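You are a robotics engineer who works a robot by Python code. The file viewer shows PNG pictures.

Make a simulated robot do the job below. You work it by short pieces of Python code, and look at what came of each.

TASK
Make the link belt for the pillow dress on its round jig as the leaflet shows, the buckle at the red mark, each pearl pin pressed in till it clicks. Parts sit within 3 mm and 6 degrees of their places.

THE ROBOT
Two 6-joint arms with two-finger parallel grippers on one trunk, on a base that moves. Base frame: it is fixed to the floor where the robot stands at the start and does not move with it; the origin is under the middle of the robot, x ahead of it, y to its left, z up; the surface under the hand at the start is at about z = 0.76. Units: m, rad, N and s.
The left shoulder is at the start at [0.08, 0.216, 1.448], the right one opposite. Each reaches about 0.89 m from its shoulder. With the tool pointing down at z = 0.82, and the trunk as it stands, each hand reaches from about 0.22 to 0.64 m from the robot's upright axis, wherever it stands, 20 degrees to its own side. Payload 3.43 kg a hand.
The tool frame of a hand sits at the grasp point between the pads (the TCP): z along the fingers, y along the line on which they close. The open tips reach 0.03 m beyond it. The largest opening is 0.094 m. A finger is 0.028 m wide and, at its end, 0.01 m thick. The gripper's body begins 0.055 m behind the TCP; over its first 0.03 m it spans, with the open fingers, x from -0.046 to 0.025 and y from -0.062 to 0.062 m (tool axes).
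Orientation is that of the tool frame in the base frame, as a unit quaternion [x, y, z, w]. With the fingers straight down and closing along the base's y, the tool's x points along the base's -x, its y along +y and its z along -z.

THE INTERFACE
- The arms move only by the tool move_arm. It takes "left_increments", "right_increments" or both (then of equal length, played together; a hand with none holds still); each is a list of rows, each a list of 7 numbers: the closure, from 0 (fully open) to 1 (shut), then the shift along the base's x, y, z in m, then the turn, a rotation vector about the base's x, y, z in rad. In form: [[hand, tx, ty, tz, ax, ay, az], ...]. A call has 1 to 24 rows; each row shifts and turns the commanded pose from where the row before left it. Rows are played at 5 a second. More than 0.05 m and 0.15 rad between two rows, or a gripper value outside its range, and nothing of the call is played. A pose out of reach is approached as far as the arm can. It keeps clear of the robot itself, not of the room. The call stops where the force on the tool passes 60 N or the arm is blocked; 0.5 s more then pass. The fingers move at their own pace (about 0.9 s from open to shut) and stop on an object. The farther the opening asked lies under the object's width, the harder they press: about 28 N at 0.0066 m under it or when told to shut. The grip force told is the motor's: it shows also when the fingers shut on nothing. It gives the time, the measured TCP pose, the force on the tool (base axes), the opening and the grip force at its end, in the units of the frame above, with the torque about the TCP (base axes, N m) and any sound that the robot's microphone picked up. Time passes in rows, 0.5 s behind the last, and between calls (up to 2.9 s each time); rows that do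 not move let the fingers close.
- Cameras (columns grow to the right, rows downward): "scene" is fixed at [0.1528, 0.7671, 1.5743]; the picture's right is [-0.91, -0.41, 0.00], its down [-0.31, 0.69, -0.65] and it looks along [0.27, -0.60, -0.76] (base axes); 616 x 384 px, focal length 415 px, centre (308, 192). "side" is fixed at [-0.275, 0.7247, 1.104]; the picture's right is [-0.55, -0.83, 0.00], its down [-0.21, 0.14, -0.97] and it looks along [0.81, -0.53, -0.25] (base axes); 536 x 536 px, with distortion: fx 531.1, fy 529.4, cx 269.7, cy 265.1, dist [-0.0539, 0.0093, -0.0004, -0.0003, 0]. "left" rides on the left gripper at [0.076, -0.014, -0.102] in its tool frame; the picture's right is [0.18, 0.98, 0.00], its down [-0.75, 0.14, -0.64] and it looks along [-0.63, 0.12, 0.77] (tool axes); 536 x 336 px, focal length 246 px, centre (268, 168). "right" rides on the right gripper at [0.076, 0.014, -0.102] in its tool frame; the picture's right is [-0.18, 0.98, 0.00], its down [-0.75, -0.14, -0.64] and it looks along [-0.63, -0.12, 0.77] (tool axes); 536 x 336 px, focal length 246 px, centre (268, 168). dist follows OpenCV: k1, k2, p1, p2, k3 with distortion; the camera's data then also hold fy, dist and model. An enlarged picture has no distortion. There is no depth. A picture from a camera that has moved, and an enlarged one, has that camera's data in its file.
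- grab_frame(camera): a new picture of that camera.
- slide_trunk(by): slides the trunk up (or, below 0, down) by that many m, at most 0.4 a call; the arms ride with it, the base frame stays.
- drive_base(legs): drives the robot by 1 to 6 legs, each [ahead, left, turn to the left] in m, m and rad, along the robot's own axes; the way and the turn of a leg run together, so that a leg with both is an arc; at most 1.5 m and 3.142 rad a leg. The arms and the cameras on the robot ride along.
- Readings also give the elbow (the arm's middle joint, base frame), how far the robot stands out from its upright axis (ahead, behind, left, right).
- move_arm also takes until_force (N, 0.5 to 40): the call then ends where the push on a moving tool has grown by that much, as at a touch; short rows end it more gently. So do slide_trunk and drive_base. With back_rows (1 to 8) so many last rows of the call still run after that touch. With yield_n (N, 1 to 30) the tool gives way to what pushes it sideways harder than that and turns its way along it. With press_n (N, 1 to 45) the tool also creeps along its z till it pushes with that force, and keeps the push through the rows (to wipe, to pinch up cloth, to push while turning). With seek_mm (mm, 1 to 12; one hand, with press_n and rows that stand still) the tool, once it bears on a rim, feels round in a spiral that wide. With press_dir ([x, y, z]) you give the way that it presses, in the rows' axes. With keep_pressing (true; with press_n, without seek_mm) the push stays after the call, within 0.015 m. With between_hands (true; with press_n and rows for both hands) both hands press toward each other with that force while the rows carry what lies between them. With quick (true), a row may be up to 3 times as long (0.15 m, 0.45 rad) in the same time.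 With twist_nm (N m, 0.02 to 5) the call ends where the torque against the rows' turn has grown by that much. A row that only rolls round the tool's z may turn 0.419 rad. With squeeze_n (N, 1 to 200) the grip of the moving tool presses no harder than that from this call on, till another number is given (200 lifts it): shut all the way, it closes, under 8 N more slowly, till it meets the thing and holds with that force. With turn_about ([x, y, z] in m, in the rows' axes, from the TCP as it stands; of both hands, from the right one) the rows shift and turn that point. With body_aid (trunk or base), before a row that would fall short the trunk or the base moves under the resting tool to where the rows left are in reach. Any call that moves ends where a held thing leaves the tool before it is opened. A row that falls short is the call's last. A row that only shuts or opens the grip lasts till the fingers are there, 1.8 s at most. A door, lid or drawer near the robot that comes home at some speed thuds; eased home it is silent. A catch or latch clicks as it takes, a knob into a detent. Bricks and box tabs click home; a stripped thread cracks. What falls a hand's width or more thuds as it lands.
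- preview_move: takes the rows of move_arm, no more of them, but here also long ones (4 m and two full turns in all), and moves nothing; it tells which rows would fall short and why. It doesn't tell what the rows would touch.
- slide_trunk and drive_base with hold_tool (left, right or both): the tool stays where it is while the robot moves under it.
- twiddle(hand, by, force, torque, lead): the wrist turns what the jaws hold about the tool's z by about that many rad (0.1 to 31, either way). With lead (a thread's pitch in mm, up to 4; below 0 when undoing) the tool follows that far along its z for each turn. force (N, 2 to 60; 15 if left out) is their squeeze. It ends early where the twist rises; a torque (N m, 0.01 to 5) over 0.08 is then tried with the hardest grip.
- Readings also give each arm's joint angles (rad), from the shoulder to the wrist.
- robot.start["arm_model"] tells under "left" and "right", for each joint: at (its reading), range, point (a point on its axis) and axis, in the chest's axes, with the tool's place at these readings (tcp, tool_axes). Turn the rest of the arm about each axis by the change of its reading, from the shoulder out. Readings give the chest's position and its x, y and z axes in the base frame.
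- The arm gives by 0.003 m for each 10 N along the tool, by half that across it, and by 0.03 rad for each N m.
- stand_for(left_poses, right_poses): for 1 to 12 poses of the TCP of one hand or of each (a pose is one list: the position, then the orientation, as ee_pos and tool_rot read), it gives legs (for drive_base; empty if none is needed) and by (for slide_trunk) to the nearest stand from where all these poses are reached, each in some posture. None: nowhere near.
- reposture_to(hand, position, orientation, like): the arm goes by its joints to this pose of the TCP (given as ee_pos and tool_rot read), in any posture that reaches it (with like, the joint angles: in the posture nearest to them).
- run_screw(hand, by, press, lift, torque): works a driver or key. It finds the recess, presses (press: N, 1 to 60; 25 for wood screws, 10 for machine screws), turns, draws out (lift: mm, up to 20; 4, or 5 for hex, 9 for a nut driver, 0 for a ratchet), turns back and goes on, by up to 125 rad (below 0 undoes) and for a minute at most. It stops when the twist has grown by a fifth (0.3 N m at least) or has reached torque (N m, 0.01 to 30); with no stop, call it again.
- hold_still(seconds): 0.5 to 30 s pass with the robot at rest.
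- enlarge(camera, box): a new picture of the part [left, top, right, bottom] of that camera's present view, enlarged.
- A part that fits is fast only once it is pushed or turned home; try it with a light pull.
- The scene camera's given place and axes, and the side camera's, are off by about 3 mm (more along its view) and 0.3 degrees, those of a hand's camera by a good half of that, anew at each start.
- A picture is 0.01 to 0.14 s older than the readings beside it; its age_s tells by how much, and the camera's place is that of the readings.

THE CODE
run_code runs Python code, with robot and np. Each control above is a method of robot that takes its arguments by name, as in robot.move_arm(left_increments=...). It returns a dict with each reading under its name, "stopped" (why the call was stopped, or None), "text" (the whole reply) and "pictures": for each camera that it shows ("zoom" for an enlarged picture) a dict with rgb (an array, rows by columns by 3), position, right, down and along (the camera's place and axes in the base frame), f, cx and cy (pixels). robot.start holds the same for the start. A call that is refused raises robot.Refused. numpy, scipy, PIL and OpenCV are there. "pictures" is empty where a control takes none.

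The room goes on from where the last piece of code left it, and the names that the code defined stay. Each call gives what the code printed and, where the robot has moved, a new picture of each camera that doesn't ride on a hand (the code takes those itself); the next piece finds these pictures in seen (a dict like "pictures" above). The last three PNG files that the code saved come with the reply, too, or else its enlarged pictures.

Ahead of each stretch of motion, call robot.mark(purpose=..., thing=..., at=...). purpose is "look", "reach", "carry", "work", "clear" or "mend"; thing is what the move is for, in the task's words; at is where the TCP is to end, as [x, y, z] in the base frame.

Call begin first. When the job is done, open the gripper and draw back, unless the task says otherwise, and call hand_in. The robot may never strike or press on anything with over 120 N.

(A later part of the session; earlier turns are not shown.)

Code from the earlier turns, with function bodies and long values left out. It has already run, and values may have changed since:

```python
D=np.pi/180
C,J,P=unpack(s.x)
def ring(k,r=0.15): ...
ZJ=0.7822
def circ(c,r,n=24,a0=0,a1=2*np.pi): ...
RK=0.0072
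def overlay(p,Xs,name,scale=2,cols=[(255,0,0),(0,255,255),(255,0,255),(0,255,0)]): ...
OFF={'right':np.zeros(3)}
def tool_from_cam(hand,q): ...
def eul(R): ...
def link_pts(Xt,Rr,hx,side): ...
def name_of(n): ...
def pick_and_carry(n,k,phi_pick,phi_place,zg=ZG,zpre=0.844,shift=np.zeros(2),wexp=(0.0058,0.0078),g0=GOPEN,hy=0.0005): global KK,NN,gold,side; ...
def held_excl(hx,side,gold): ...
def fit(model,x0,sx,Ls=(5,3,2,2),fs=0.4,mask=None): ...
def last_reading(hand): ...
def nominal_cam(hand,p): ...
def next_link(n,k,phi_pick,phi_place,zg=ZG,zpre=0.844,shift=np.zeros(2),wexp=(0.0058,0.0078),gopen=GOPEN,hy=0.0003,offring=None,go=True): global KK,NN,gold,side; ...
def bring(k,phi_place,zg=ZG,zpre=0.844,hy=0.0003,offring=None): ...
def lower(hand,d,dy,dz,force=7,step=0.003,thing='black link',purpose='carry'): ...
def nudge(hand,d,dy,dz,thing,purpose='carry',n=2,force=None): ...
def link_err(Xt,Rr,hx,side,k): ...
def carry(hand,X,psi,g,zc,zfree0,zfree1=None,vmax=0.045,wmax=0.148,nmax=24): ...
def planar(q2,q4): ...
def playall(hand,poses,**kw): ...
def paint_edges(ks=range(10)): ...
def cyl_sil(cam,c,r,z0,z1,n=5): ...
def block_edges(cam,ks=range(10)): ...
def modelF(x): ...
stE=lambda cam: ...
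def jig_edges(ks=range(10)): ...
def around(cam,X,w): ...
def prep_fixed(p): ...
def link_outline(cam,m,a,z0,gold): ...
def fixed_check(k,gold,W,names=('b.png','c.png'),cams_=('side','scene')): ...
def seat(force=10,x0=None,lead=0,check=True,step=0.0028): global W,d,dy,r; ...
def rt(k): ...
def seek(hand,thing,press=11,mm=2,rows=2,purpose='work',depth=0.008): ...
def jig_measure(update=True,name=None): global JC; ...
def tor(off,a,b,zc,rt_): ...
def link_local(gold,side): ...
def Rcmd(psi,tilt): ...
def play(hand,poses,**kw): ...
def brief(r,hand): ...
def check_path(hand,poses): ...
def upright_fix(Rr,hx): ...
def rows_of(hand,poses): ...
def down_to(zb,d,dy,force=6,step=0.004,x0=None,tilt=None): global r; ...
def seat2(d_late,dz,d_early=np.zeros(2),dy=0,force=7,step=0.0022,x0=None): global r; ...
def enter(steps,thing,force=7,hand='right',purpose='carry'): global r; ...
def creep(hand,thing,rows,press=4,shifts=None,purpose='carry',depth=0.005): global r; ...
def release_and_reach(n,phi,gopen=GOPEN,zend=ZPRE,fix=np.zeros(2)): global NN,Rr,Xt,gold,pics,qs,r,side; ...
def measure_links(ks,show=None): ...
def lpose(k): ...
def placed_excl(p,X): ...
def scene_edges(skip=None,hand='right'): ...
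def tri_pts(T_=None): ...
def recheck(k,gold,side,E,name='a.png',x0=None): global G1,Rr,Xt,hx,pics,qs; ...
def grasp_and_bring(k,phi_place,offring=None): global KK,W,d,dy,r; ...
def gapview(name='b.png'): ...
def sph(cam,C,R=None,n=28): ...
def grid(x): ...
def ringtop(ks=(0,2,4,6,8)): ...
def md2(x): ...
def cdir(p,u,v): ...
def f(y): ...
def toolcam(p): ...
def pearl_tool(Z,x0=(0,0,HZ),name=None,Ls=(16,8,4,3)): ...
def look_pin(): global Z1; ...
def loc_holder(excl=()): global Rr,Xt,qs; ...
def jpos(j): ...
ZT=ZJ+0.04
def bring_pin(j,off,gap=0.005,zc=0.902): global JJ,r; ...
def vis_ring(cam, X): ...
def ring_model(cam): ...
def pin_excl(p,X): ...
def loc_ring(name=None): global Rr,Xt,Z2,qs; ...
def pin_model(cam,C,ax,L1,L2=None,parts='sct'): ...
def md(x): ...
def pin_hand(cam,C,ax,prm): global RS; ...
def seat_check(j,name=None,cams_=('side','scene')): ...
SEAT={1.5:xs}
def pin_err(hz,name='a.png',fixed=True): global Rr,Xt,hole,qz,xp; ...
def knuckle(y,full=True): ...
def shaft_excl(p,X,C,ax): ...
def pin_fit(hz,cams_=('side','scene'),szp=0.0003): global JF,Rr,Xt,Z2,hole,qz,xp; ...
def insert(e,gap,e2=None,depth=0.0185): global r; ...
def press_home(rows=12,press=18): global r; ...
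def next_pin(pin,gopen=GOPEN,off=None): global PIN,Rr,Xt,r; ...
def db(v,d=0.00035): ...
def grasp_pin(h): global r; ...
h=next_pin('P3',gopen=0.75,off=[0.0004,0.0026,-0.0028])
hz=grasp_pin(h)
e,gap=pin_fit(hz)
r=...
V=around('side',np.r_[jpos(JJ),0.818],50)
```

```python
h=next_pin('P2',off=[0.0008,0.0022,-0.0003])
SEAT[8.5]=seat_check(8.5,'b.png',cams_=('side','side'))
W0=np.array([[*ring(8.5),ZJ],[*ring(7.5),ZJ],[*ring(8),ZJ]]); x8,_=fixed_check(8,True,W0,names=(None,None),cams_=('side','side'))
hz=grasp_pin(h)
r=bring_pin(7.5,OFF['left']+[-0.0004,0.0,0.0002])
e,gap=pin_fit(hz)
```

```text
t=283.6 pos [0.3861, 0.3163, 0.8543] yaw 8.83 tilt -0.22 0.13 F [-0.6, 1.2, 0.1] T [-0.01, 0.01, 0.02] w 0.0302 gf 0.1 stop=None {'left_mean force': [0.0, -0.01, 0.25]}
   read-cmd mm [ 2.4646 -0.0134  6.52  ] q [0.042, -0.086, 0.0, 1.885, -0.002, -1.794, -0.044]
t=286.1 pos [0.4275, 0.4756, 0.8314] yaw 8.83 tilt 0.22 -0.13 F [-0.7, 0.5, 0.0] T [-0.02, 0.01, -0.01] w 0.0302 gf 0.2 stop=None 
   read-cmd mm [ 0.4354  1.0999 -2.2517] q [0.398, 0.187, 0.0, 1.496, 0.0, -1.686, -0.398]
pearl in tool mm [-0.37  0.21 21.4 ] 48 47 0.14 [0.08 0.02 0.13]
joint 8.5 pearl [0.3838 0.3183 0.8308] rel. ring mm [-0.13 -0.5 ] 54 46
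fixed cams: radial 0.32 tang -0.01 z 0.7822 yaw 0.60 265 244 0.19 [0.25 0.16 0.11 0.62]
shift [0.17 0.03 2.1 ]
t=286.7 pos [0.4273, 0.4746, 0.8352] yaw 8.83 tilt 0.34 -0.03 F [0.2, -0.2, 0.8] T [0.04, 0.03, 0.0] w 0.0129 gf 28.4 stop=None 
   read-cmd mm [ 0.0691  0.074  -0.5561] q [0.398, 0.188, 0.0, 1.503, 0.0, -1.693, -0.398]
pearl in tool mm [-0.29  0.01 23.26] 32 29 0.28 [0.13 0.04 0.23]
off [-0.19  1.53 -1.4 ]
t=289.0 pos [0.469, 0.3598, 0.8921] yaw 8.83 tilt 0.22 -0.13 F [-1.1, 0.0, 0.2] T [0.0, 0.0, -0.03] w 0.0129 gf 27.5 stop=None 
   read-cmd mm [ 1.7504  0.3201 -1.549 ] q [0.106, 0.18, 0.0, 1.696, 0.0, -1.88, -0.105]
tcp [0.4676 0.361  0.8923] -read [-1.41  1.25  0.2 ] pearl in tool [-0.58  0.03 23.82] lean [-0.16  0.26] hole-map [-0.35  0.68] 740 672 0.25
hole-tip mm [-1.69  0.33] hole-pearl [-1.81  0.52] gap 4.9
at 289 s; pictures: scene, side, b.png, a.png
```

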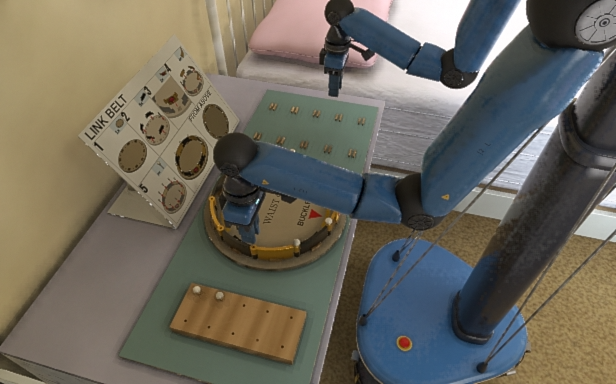

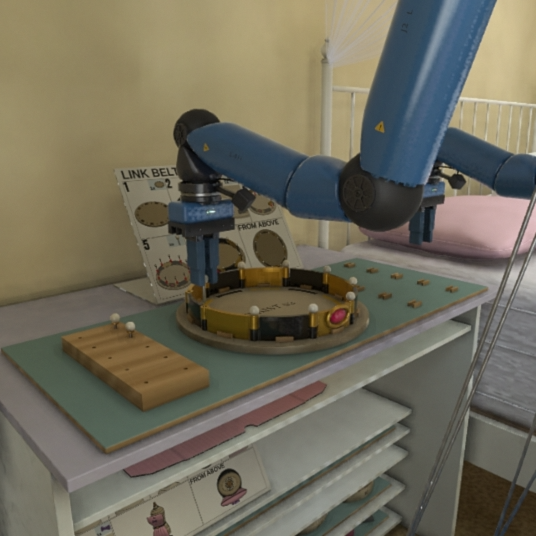

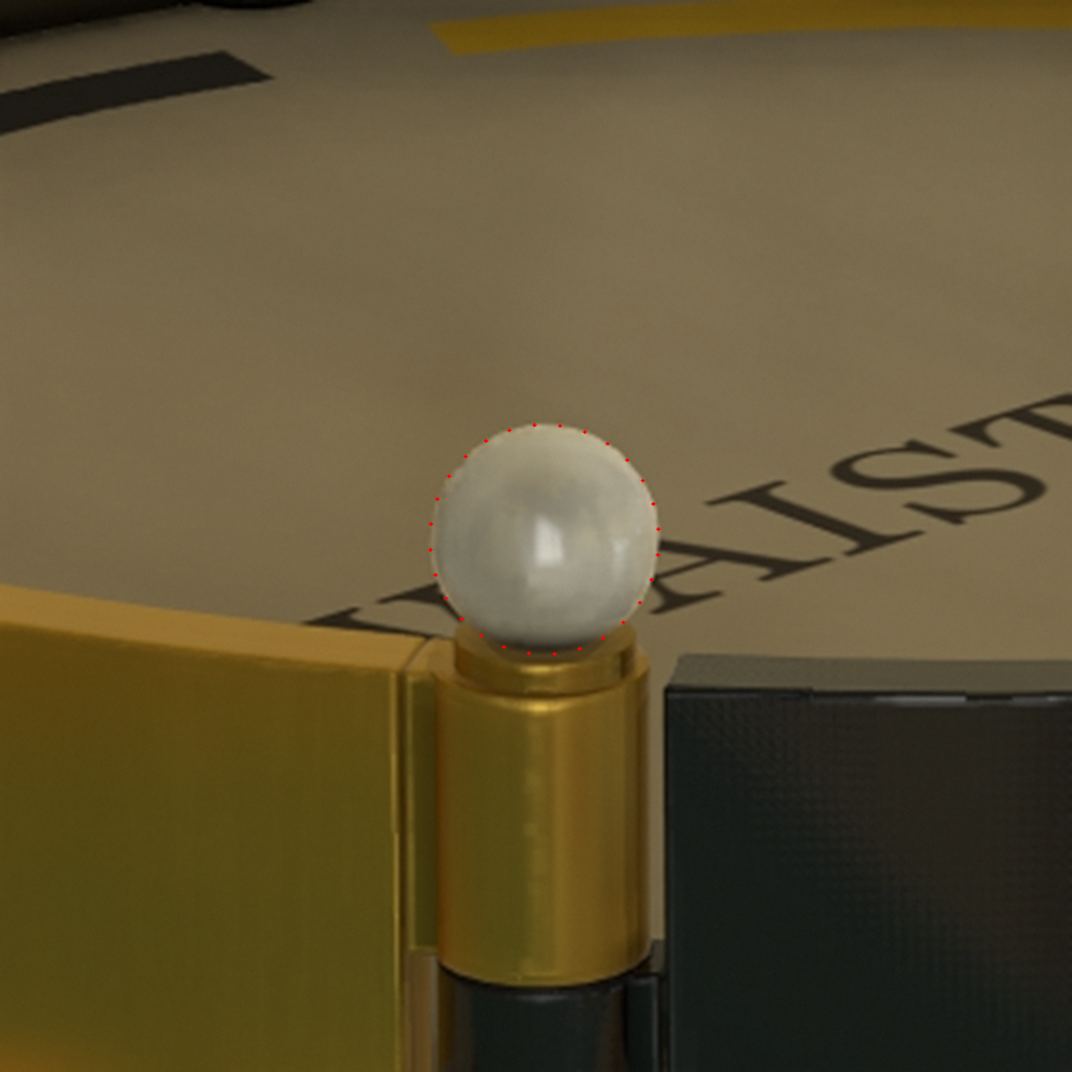

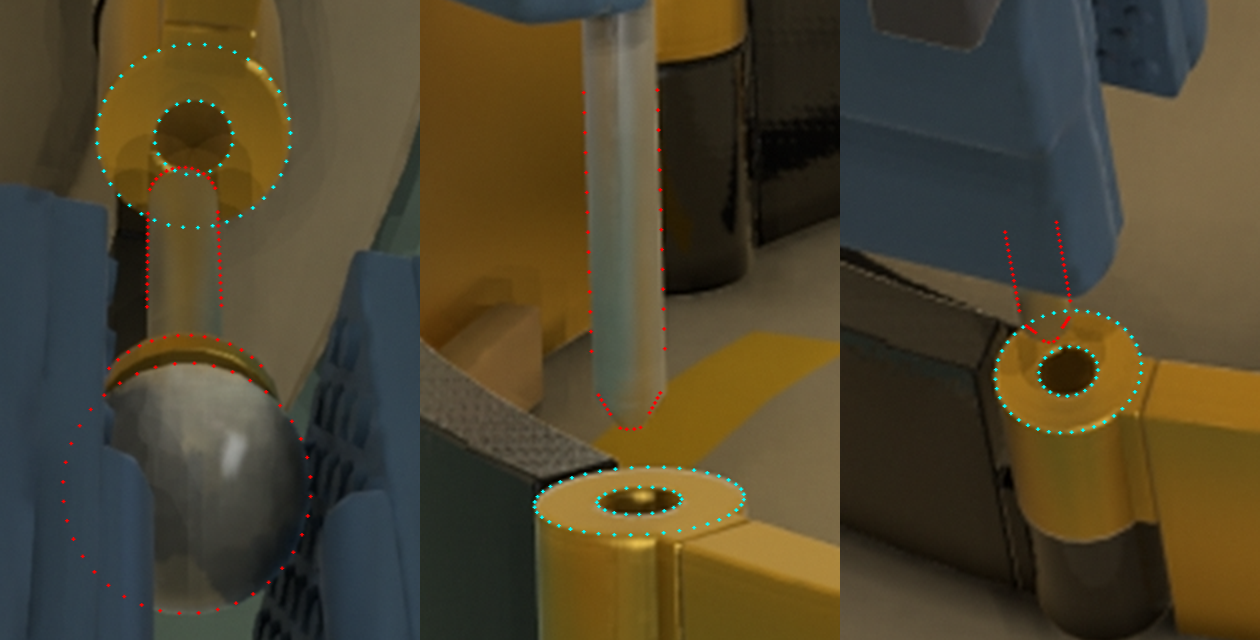

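```python
r=insert([-0.00155,0.0002],gap,[-0.0014,-0.0002])
if not r['stopped']: r=press_home()
V=around('side',np.r_[jpos(JJ),0.818],50); overlay(V,[circ([*hole,ZT],RK,14)[0]],'a.png')
```

```text
t=291.1 pos [0.4676, 0.3612, 0.8697] yaw 8.83 tilt 0.34 -0.03 F [0.1, -0.4, 2.2] T [0.02, 0.02, 0.0] w 0.0129 gf 27.8 stop=None 
   read-cmd mm [ 1.7504  1.9201 -0.5171] q [0.106, 0.166, 0.0, 1.641, 0.0, -1.81, -0.106]
t=293.7 pos [0.4676, 0.3612, 0.8537] yaw 8.83 tilt -0.22 0.13 F [-2.7, 1.5, 17.6] T [0.03, 0.04, 0.03] w 0.0129 gf 28.1 stop=None {'left_mean force': [-0.91, 0.55, 10.16], 'heard': 'snap'}
   read-cmd mm [  1.7504   1.9201 -16.5171] q [0.106, 0.162, 0.0, 1.595, -0.002, -1.756, -0.106]
heard snap z 0.8537
at 294 s; pictures: scene, side, a.png
```

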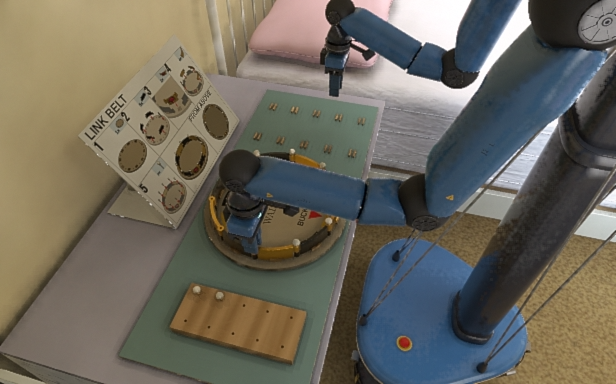

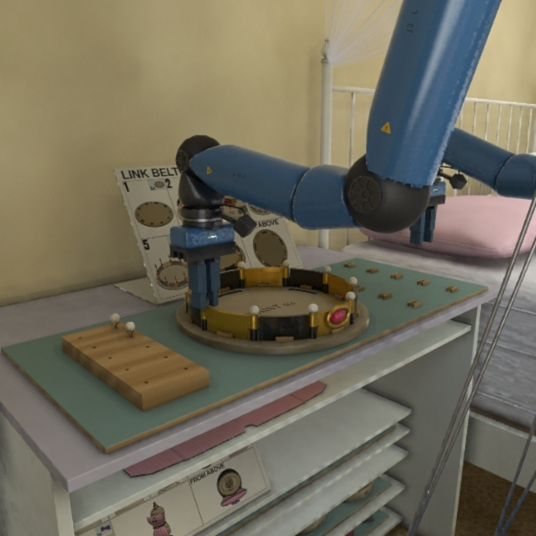

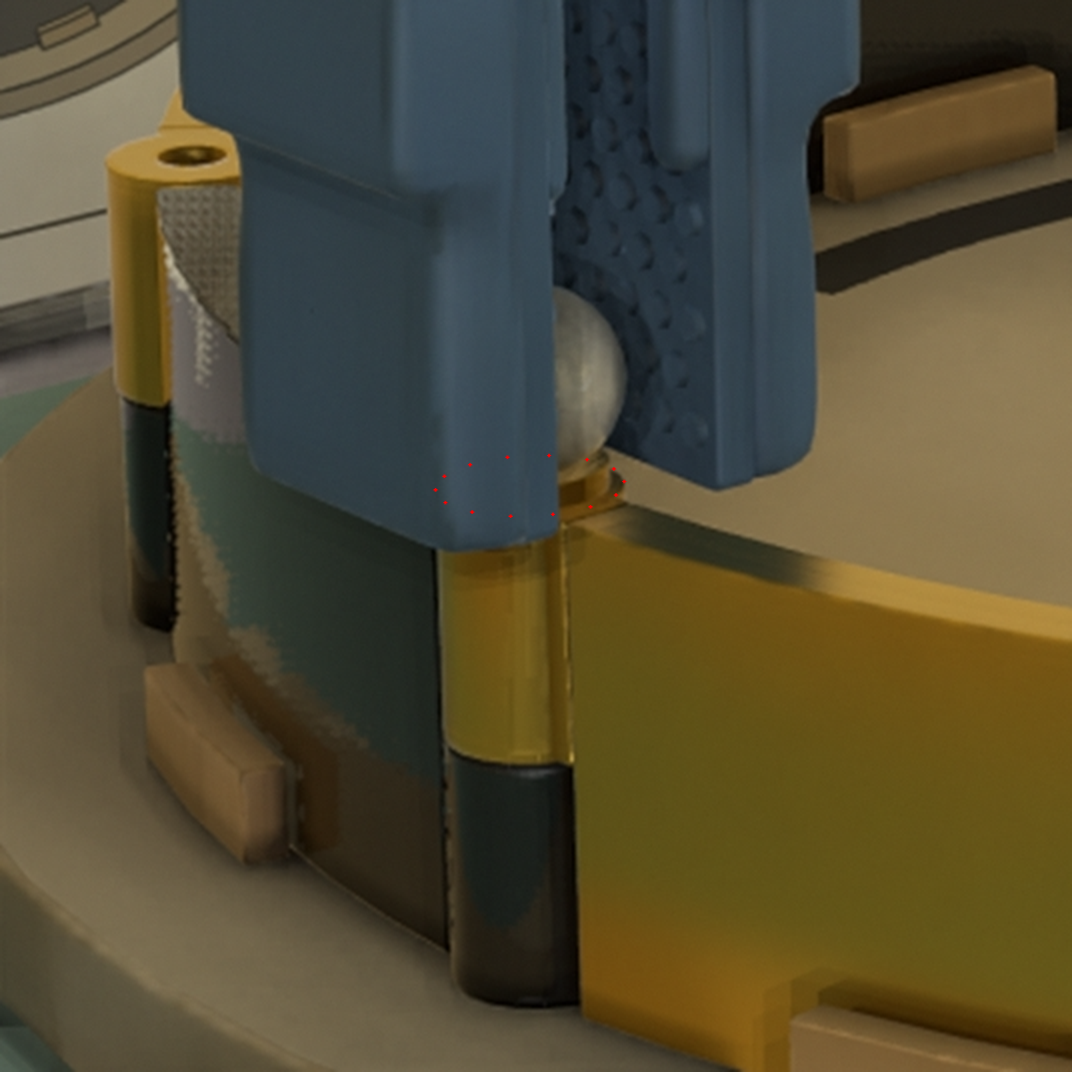

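```python
h=next_pin('P1',off=[0.0008,0.0018,-0.002])
SEAT[7.5]=seat_check(7.5,None,cams_=('side','side'))
for k in (5,6,7):
    W0=np.array([[*ring(k+0.5),ZJ],[*ring(k-0.5),ZJ],[*ring(k),ZJ]]); print(k,end=' '); xk,_=fixed_check(k,k%2==0,W0,names=('b.png','c.png') if k==7 else (None,None))
hz=grasp_pin(h)
r=bring_pin(6.5,OFF['left']+[0.0002,0.0,0.0002])
e,gap=pin_fit(hz)
```

```text
t=295.4 pos [0.4683, 0.359, 0.8539] yaw 8.83 tilt -0.22 0.13 F [-0.2, -0.2, 0.2] T [0.0, 0.0, 0.04] w 0.0302 gf 0.0 stop=None {'left_mean force': [0.05, -0.05, 0.42]}
   read-cmd mm [ 2.4504 -0.2799  5.832 ] q [0.106, 0.161, 0.0, 1.602, -0.002, -1.758, -0.106]
t=297.8 pos [0.4775, 0.4844, 0.8315] yaw 8.83 tilt -0.12 -0.11 F [-0.1, 0.0, -0.8] T [-0.02, 0.03, 0.02] w 0.0302 gf 0.0 stop=None 
   read-cmd mm [ 1.0618  1.6101 -3.8517] q [0.36, 0.323, 0.0, 1.307, 0.002, -1.63, -0.36]
pearl in tool mm [-0.67 -0.63 21.98] 48 46 0.14 [0.08 0.02 0.13]
joint 7.5 pearl [0.4672 0.3613 0.8306] rel. ring mm [0.73 0.26] 56 51
5 fixed cams: radial -0.18 tang 0.12 z 0.7823 yaw 0.60 204 130 0.47 [0.05 0.06 0.04 0.83]
6 fixed cams: radial -0.17 tang -0.32 z 0.7820 yaw -0.18 216 189 0.27 [0.02 0.06 0.03 0.52]
7 fixed cams: radial 0.00 tang -0.54 z 0.7823 yaw -0.70 119 73 0.42 [0.04 0.09 0.06 0.61]
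shift [ 0.5  -0.15  1.52]
t=298.5 pos [0.478, 0.4835, 0.8338] yaw 8.83 tilt 0.00 -0.00 F [-0.3, -0.6, 0.4] T [-0.02, -0.05, 0.01] w 0.0131 gf 27.8 stop=None 
   read-cmd mm [ 1.0587  0.8624 -3.0678] q [0.358, 0.323, 0.0, 1.314, 0.002, -1.635, -0.358]
pearl in tool mm [-0.07  0.02 24.12] 31 27 0.25 [0.13 0.04 0.23]
off [ 0.25  1.83 -2.78]
t=300.9 pos [0.5589, 0.345, 0.8936] yaw 8.83 tilt -0.12 -0.11 F [-0.7, 0.5, -0.4] T [-0.02, 0.01, -0.01] w 0.0131 gf 27.8 stop=None 
   read-cmd mm [ 1.0774  0.1157 -1.43  ] q [0.033, 0.415, 0.0, 1.358, 0.002, -1.772, -0.031]
tcp [0.5572 0.3469 0.8931] -read [-1.71  1.95 -0.53] pearl in tool [-0.32  0.01 24.64] lean [0.16 0.22] hole-map [-0.13  0.08] 625 552 0.26
hole-tip mm [ 0.4  -0.39] hole-pearl [ 0.51 -0.23] gap 4.9
at 301 s; pictures: scene, side, b.png, c.png, a.png
```

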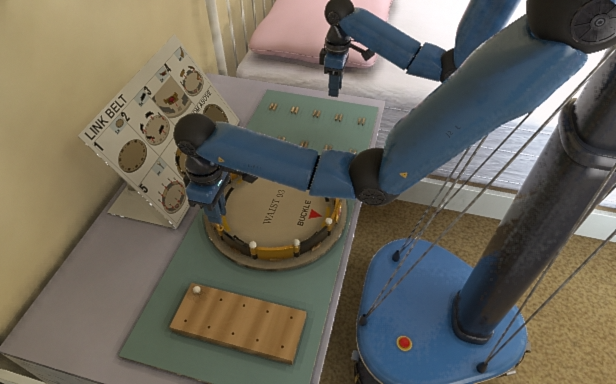

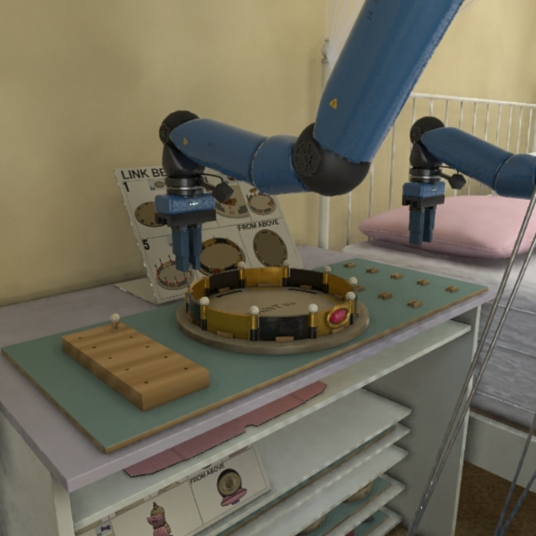

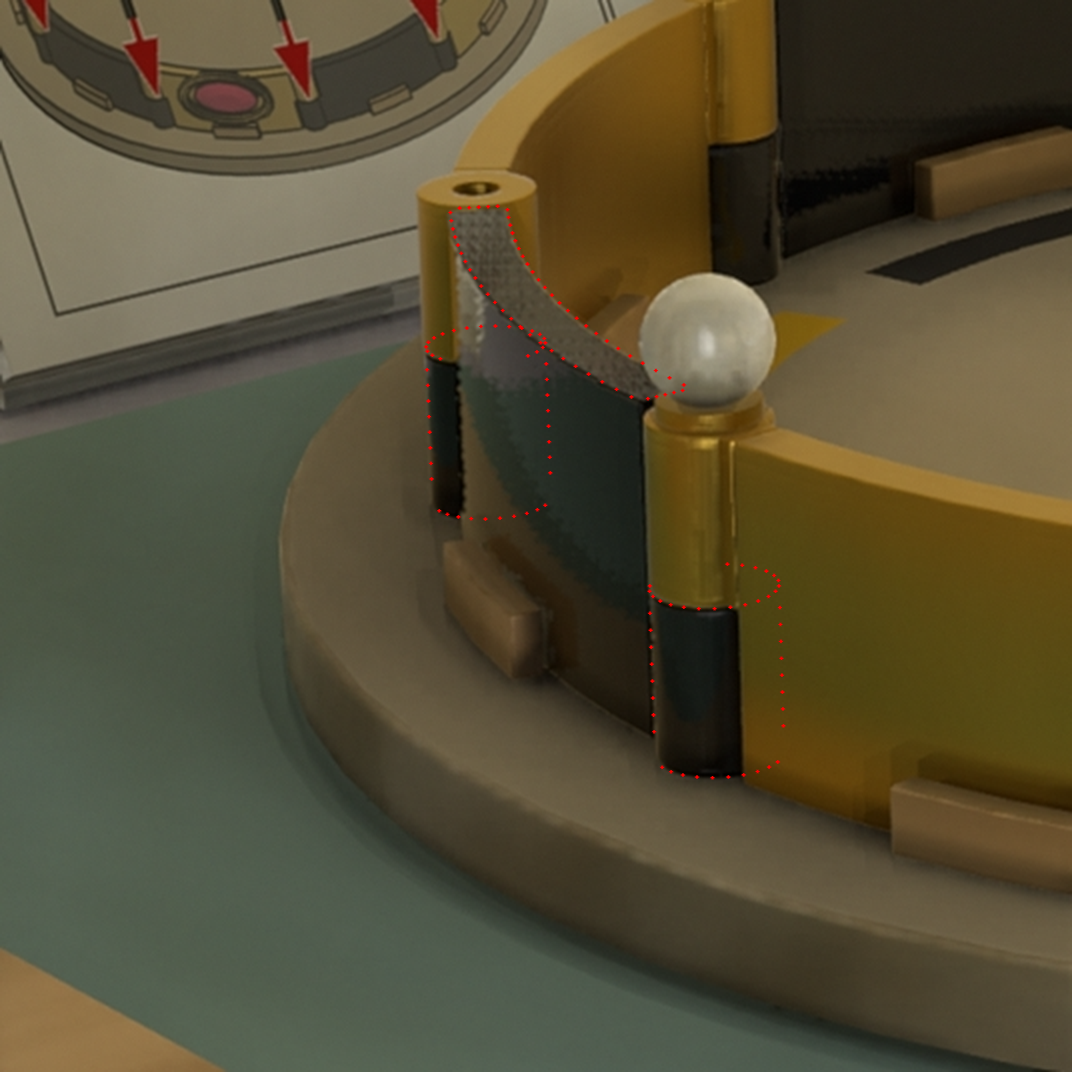

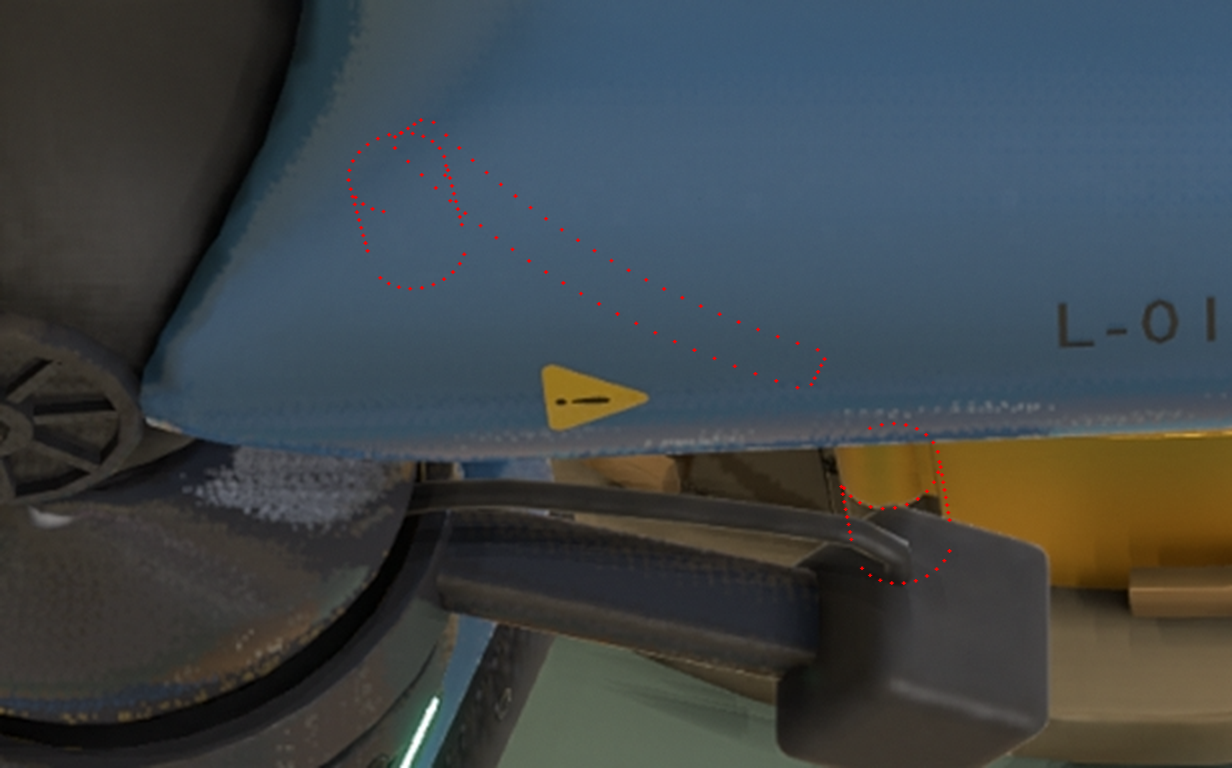

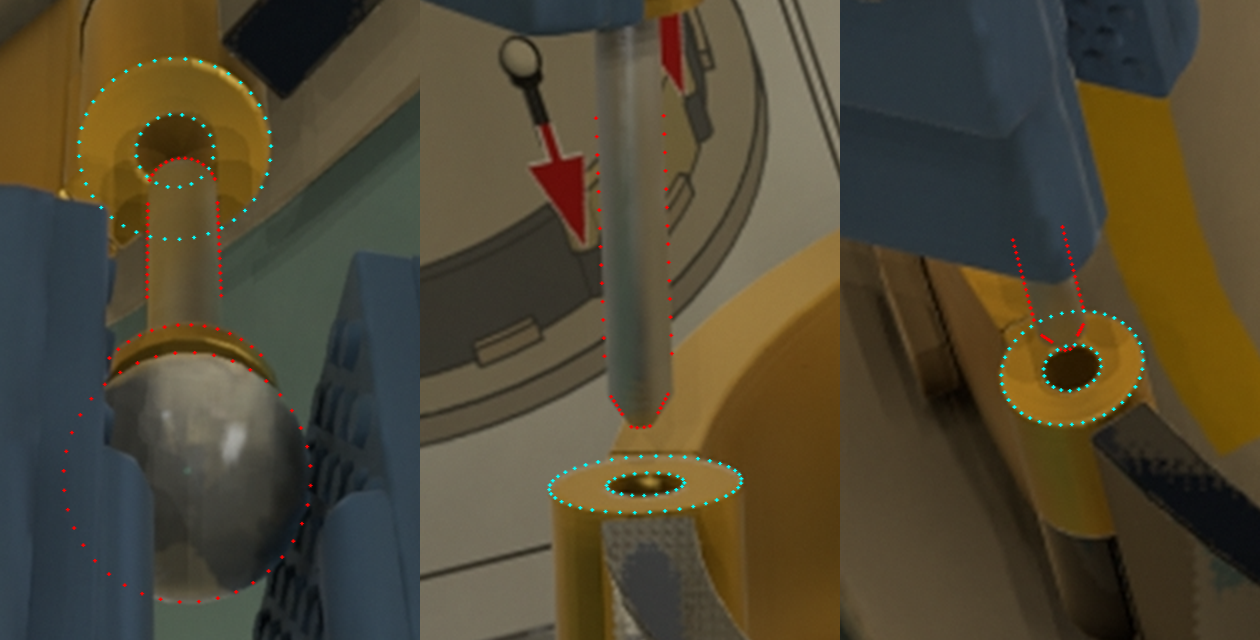

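```python
r=insert([0.0001,-0.0002],gap,[0.0001,-0.0003])
if not r['stopped']: r=press_home()
V=around('side',np.r_[jpos(JJ),0.818],50); overlay(V,[circ([*hole,ZT],RK,14)[0]],'a.png')
```

```text
t=303.1 pos [0.5578, 0.3456, 0.8693] yaw 8.83 tilt 0.00 -0.00 F [-0.1, -0.3, 0.8] T [0.0, 0.01, -0.02] w 0.0131 gf 27.8 stop=None 
   read-cmd mm [-0.1226  1.0157 -2.3442] q [0.031, 0.414, 0.0, 1.286, 0.0, -1.7, -0.031]
t=305.6 pos [0.5591, 0.3448, 0.854] yaw 8.83 tilt -0.55 0.27 F [-1.4, 1.1, 16.3] T [0.02, 0.03, -0.02] w 0.0131 gf 27.5 stop=None {'left_mean force': [-1.25, 0.75, 10.66], 'heard': 'snap'}
   read-cmd mm [  1.1774   0.2157 -17.6442] q [0.031, 0.415, 0.0, 1.232, -0.002, -1.642, -0.031]
heard snap z 0.854
at 306 s; pictures: scene, side, a.png
```

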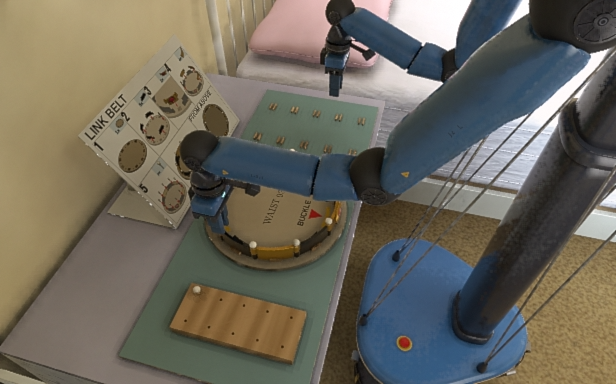

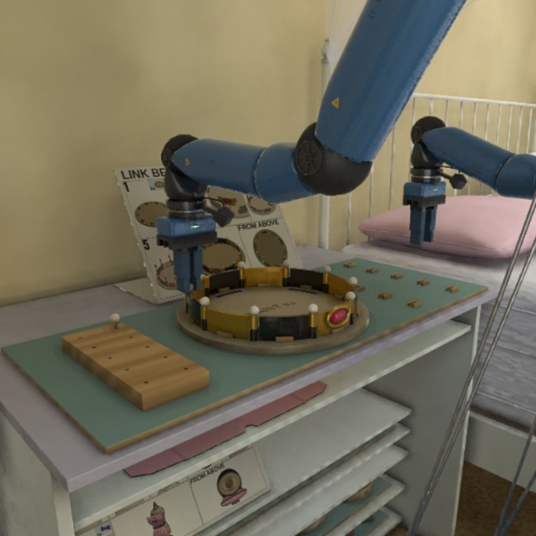

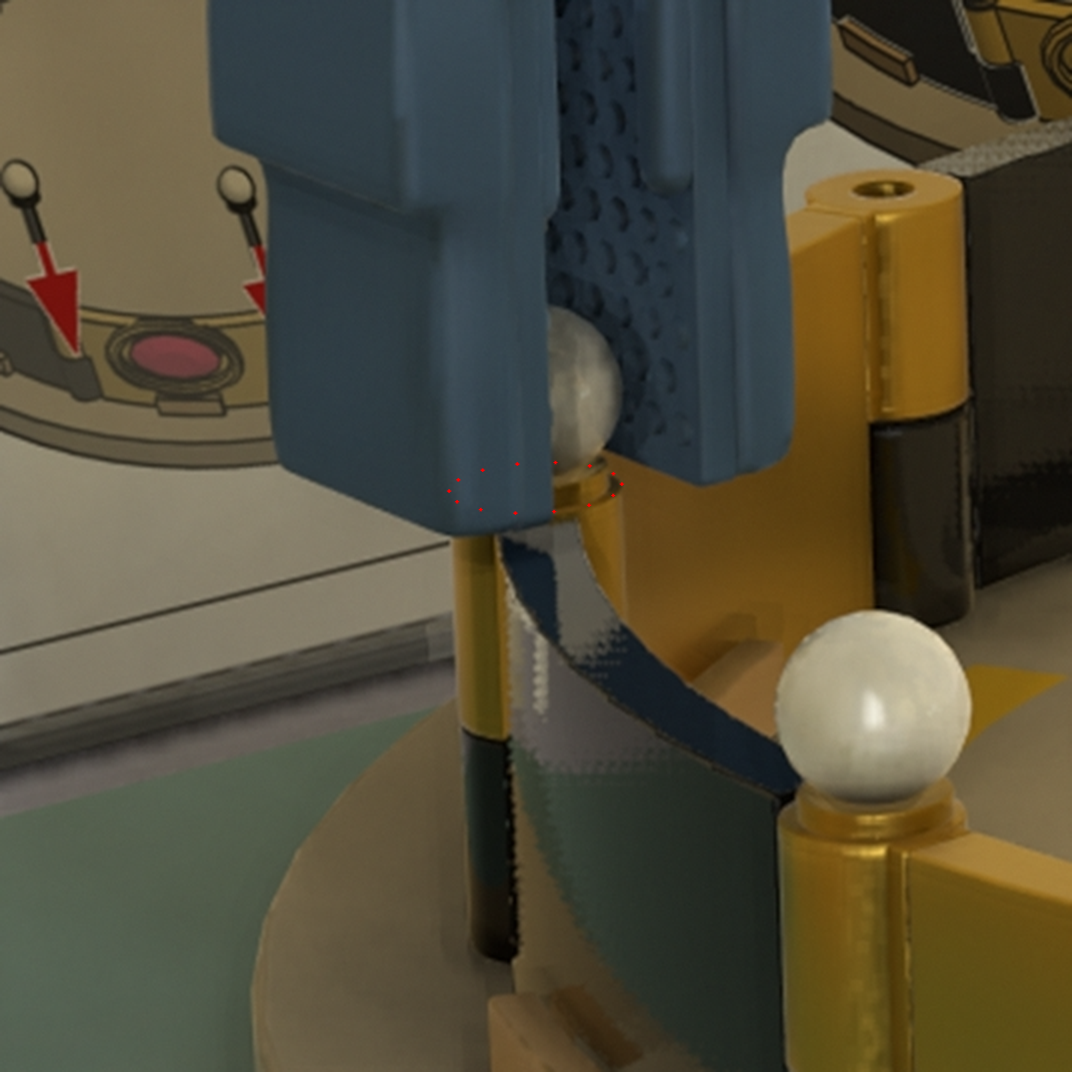

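```python
h=next_pin('P0',off=[0.0008,0.0018,-0.0032])
SEAT[6.5]=seat_check(6.5,None,cams_=('side','side'))
XK={}
for k in (5,6):
    W0=np.array([[*ring(k+0.5),ZJ],[*ring(k-0.5),ZJ],[*ring(k),ZJ]]); print(k,end=' '); XK[k],_=fixed_check(k,k%2==0,W0,names=('b.png','c.png') if k==5 else (None,None))
hz=grasp_pin(h)
r=bring_pin(5.5,OFF['left']+[0.0,0.0,0.0002],zc=0.912)
e,gap=pin_fit(hz)
def kpos(k,x,e_):
    er,et=rt(k); m=ring(k)+x[0]*er+x[1]*et; a=J[3]+k*36*D+x[3]; return m-0.15*np.array([np.cos(a),np.sin(a)])+0.15*np.array([np.cos(a+e_*18*D),np.sin(a+e_*18*D)])
print('black-gold',(kpos(5,XK[5],1)-kpos(6,XK[6],-1))*1000,'black-hole',(kpos(5,XK[5],1)-hole)*1000)
```

```text
t=307.3 pos [0.5586, 0.3467, 0.854] yaw 8.83 tilt -0.44 0.26 F [-0.3, 0.3, -0.4] T [0.01, 0.02, 0.05] w 0.0300 gf 0.0 stop=None {'left_mean force': [-0.4, 0.06, 0.35]}
   read-cmd mm [0.6774 2.1157 5.216 ] q [0.031, 0.412, 0.0, 1.243, -0.002, -1.648, -0.031]
t=309.6 pos [0.527, 0.4928, 0.8337] yaw 8.83 tilt -0.01 -0.11 F [-0.3, 0.3, 1.0] T [0.03, 0.03, 0.03] w 0.0300 gf 0.1 stop=None 
   read-cmd mm [ 1.1882  2.1203 -2.8517] q [0.325, 0.483, 0.0, 1.066, 0.0, -1.552, -0.325]
pearl in tool mm [-0.09 -0.32 24.18] 48 47 0.1 [0.08 0.02 0.13]
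joint 6.5 pearl [0.5583 0.347  0.8308] rel. ring mm [0.3  0.16] 54 48
5 fixed cams: radial -0.19 tang 0.04 z 0.7823 yaw 0.72 185 120 0.44 [0.06 0.06 0.03 0.87]
6 fixed cams: radial 0.19 tang -1.04 z 0.7819 yaw -0.23 138 98 0.31 [0.09 0.24 0.08 0.61]
shift [ 0.    0.   -0.68]
t=310.8 pos [0.5279, 0.491, 0.8324] yaw 8.83 tilt 0.11 -0.12 F [-0.4, 0.2, 1.2] T [-0.02, 0.06, 0.01] w 0.0132 gf 28.2 stop=None 
   read-cmd mm [ 2.0882  0.3203 -3.469 ] q [0.325, 0.485, 0.0, 1.058, 0.0, -1.546, -0.325]
pearl in tool mm [ 0.39 -0.01 22.86] 31 27 0.21 [0.12 0.04 0.21]
off [ 1.23  1.53 -3.11]
t=313.6 pos [0.6245, 0.282, 0.8916] yaw 8.95 tilt -0.01 -0.11 F [-1.0, -0.2, -0.7] T [0.01, 0.01, 0.01] w 0.0132 gf 28.1 stop=None 
   read-cmd mm [ 2.0104  2.4699 -3.7625] q [-0.103, 0.609, 0.0, 1.037, 0.002, -1.648, 0.105]
tcp [0.6221 0.2821 0.8924] -read [-2.38  0.1   0.8 ] pearl in tool [ 0.08  0.06 23.44] lean [ 0.57 -0.4 ] hole-map [0.15 0.  ] 506 414 0.27
hole-tip mm [ 1.4  -0.81] hole-pearl [ 1.81 -1.09] gap 5.4
black-gold [-1.4733  0.5305] black-hole [-0.8714  0.2136]
at 314 s; pictures: scene, side, b.png, c.png, a.png
```

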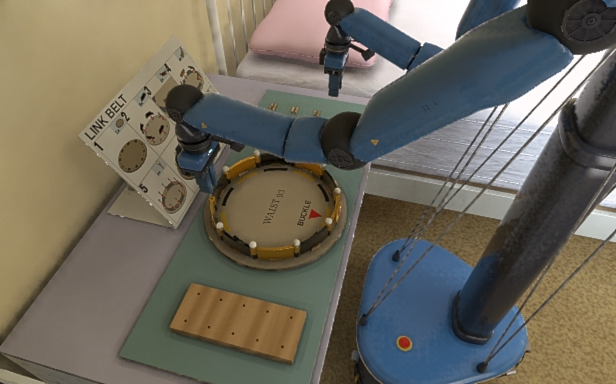

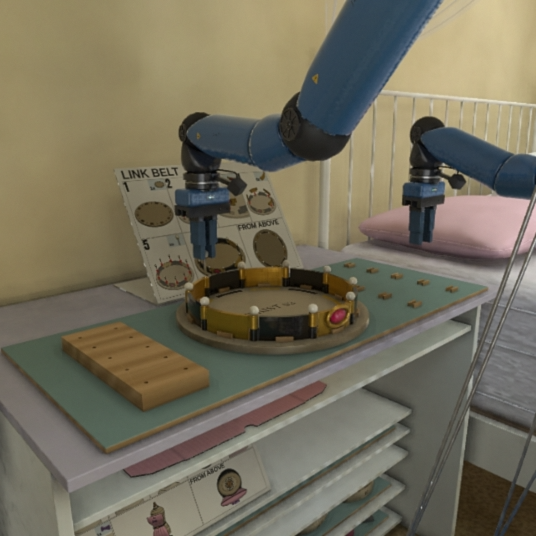

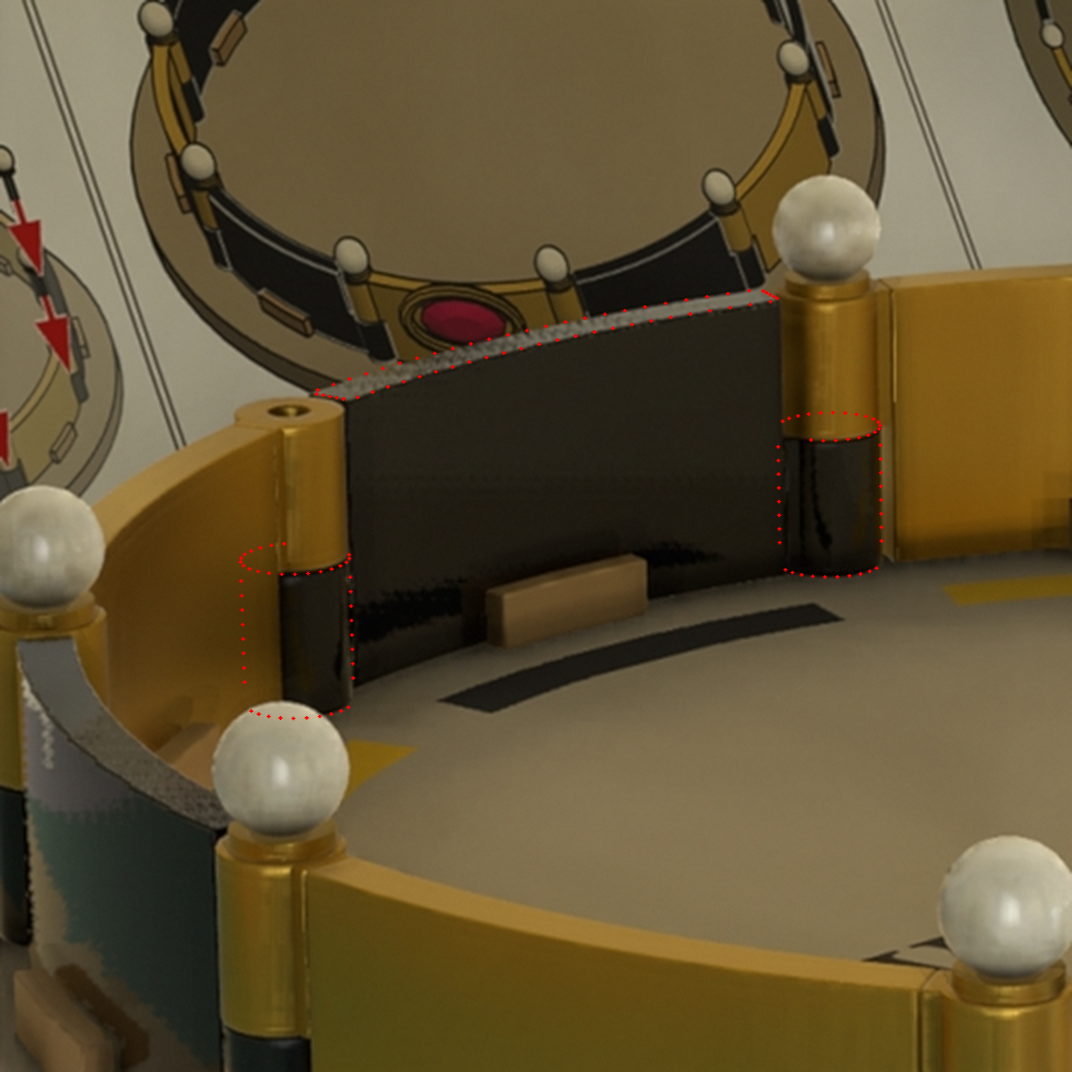

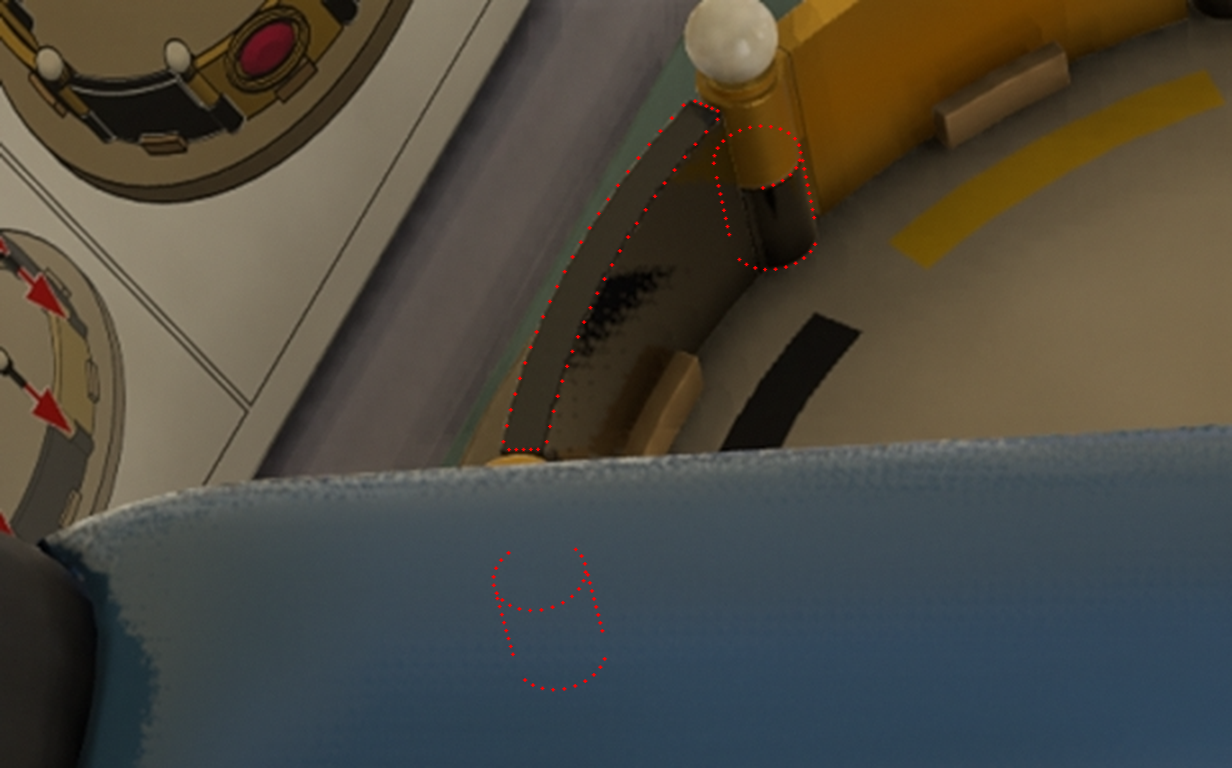

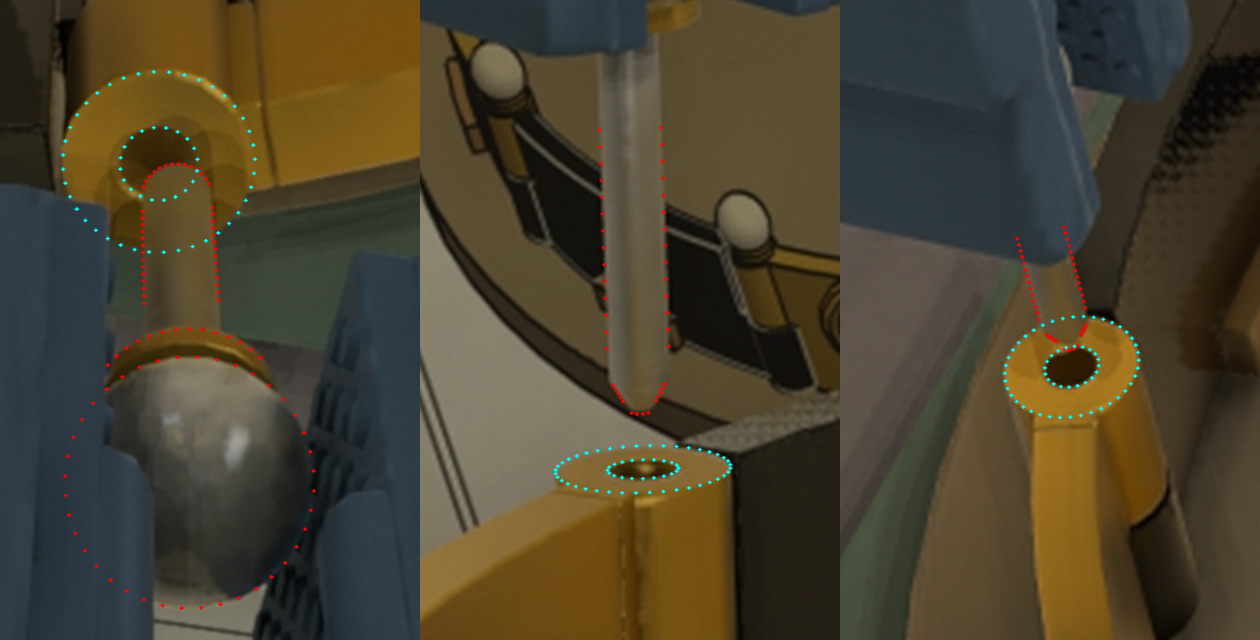

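```python
r=insert([0.00105,-0.0006],gap,[0.0008,-0.0006])
if not r['stopped']: r=press_home()
V=around('side',np.r_[jpos(JJ),0.818],50); overlay(V,[circ([*hole,ZT],RK,14)[0]],'a.png')
```

```text
t=315.7 pos [0.6251, 0.2809, 0.8698] yaw 8.83 tilt 0.11 -0.01 F [0.3, -0.3, 1.5] T [0.02, 0.01, 0.01] w 0.0132 gf 28.4 stop=None 
   read-cmd mm [ 1.8104  1.9699 -1.6507] q [-0.106, 0.62, 0.0, 0.948, 0.0, -1.569, 0.106]
t=318.3 pos [0.6242, 0.2802, 0.8526] yaw 8.83 tilt -0.24 -0.10 F [-2.6, 0.2, 17.7] T [0.0, 0.1, -0.01] w 0.0132 gf 27.9 stop=None {'left_mean force': [-1.16, 0.36, 10.52], 'heard': 'snap'}
   read-cmd mm [  0.9104   1.2699 -18.8507] q [-0.105, 0.637, 0.0, 0.86, 0.002, -1.494, 0.105]
heard snap z 0.8526
at 318 s; pictures: scene, side, a.png
```

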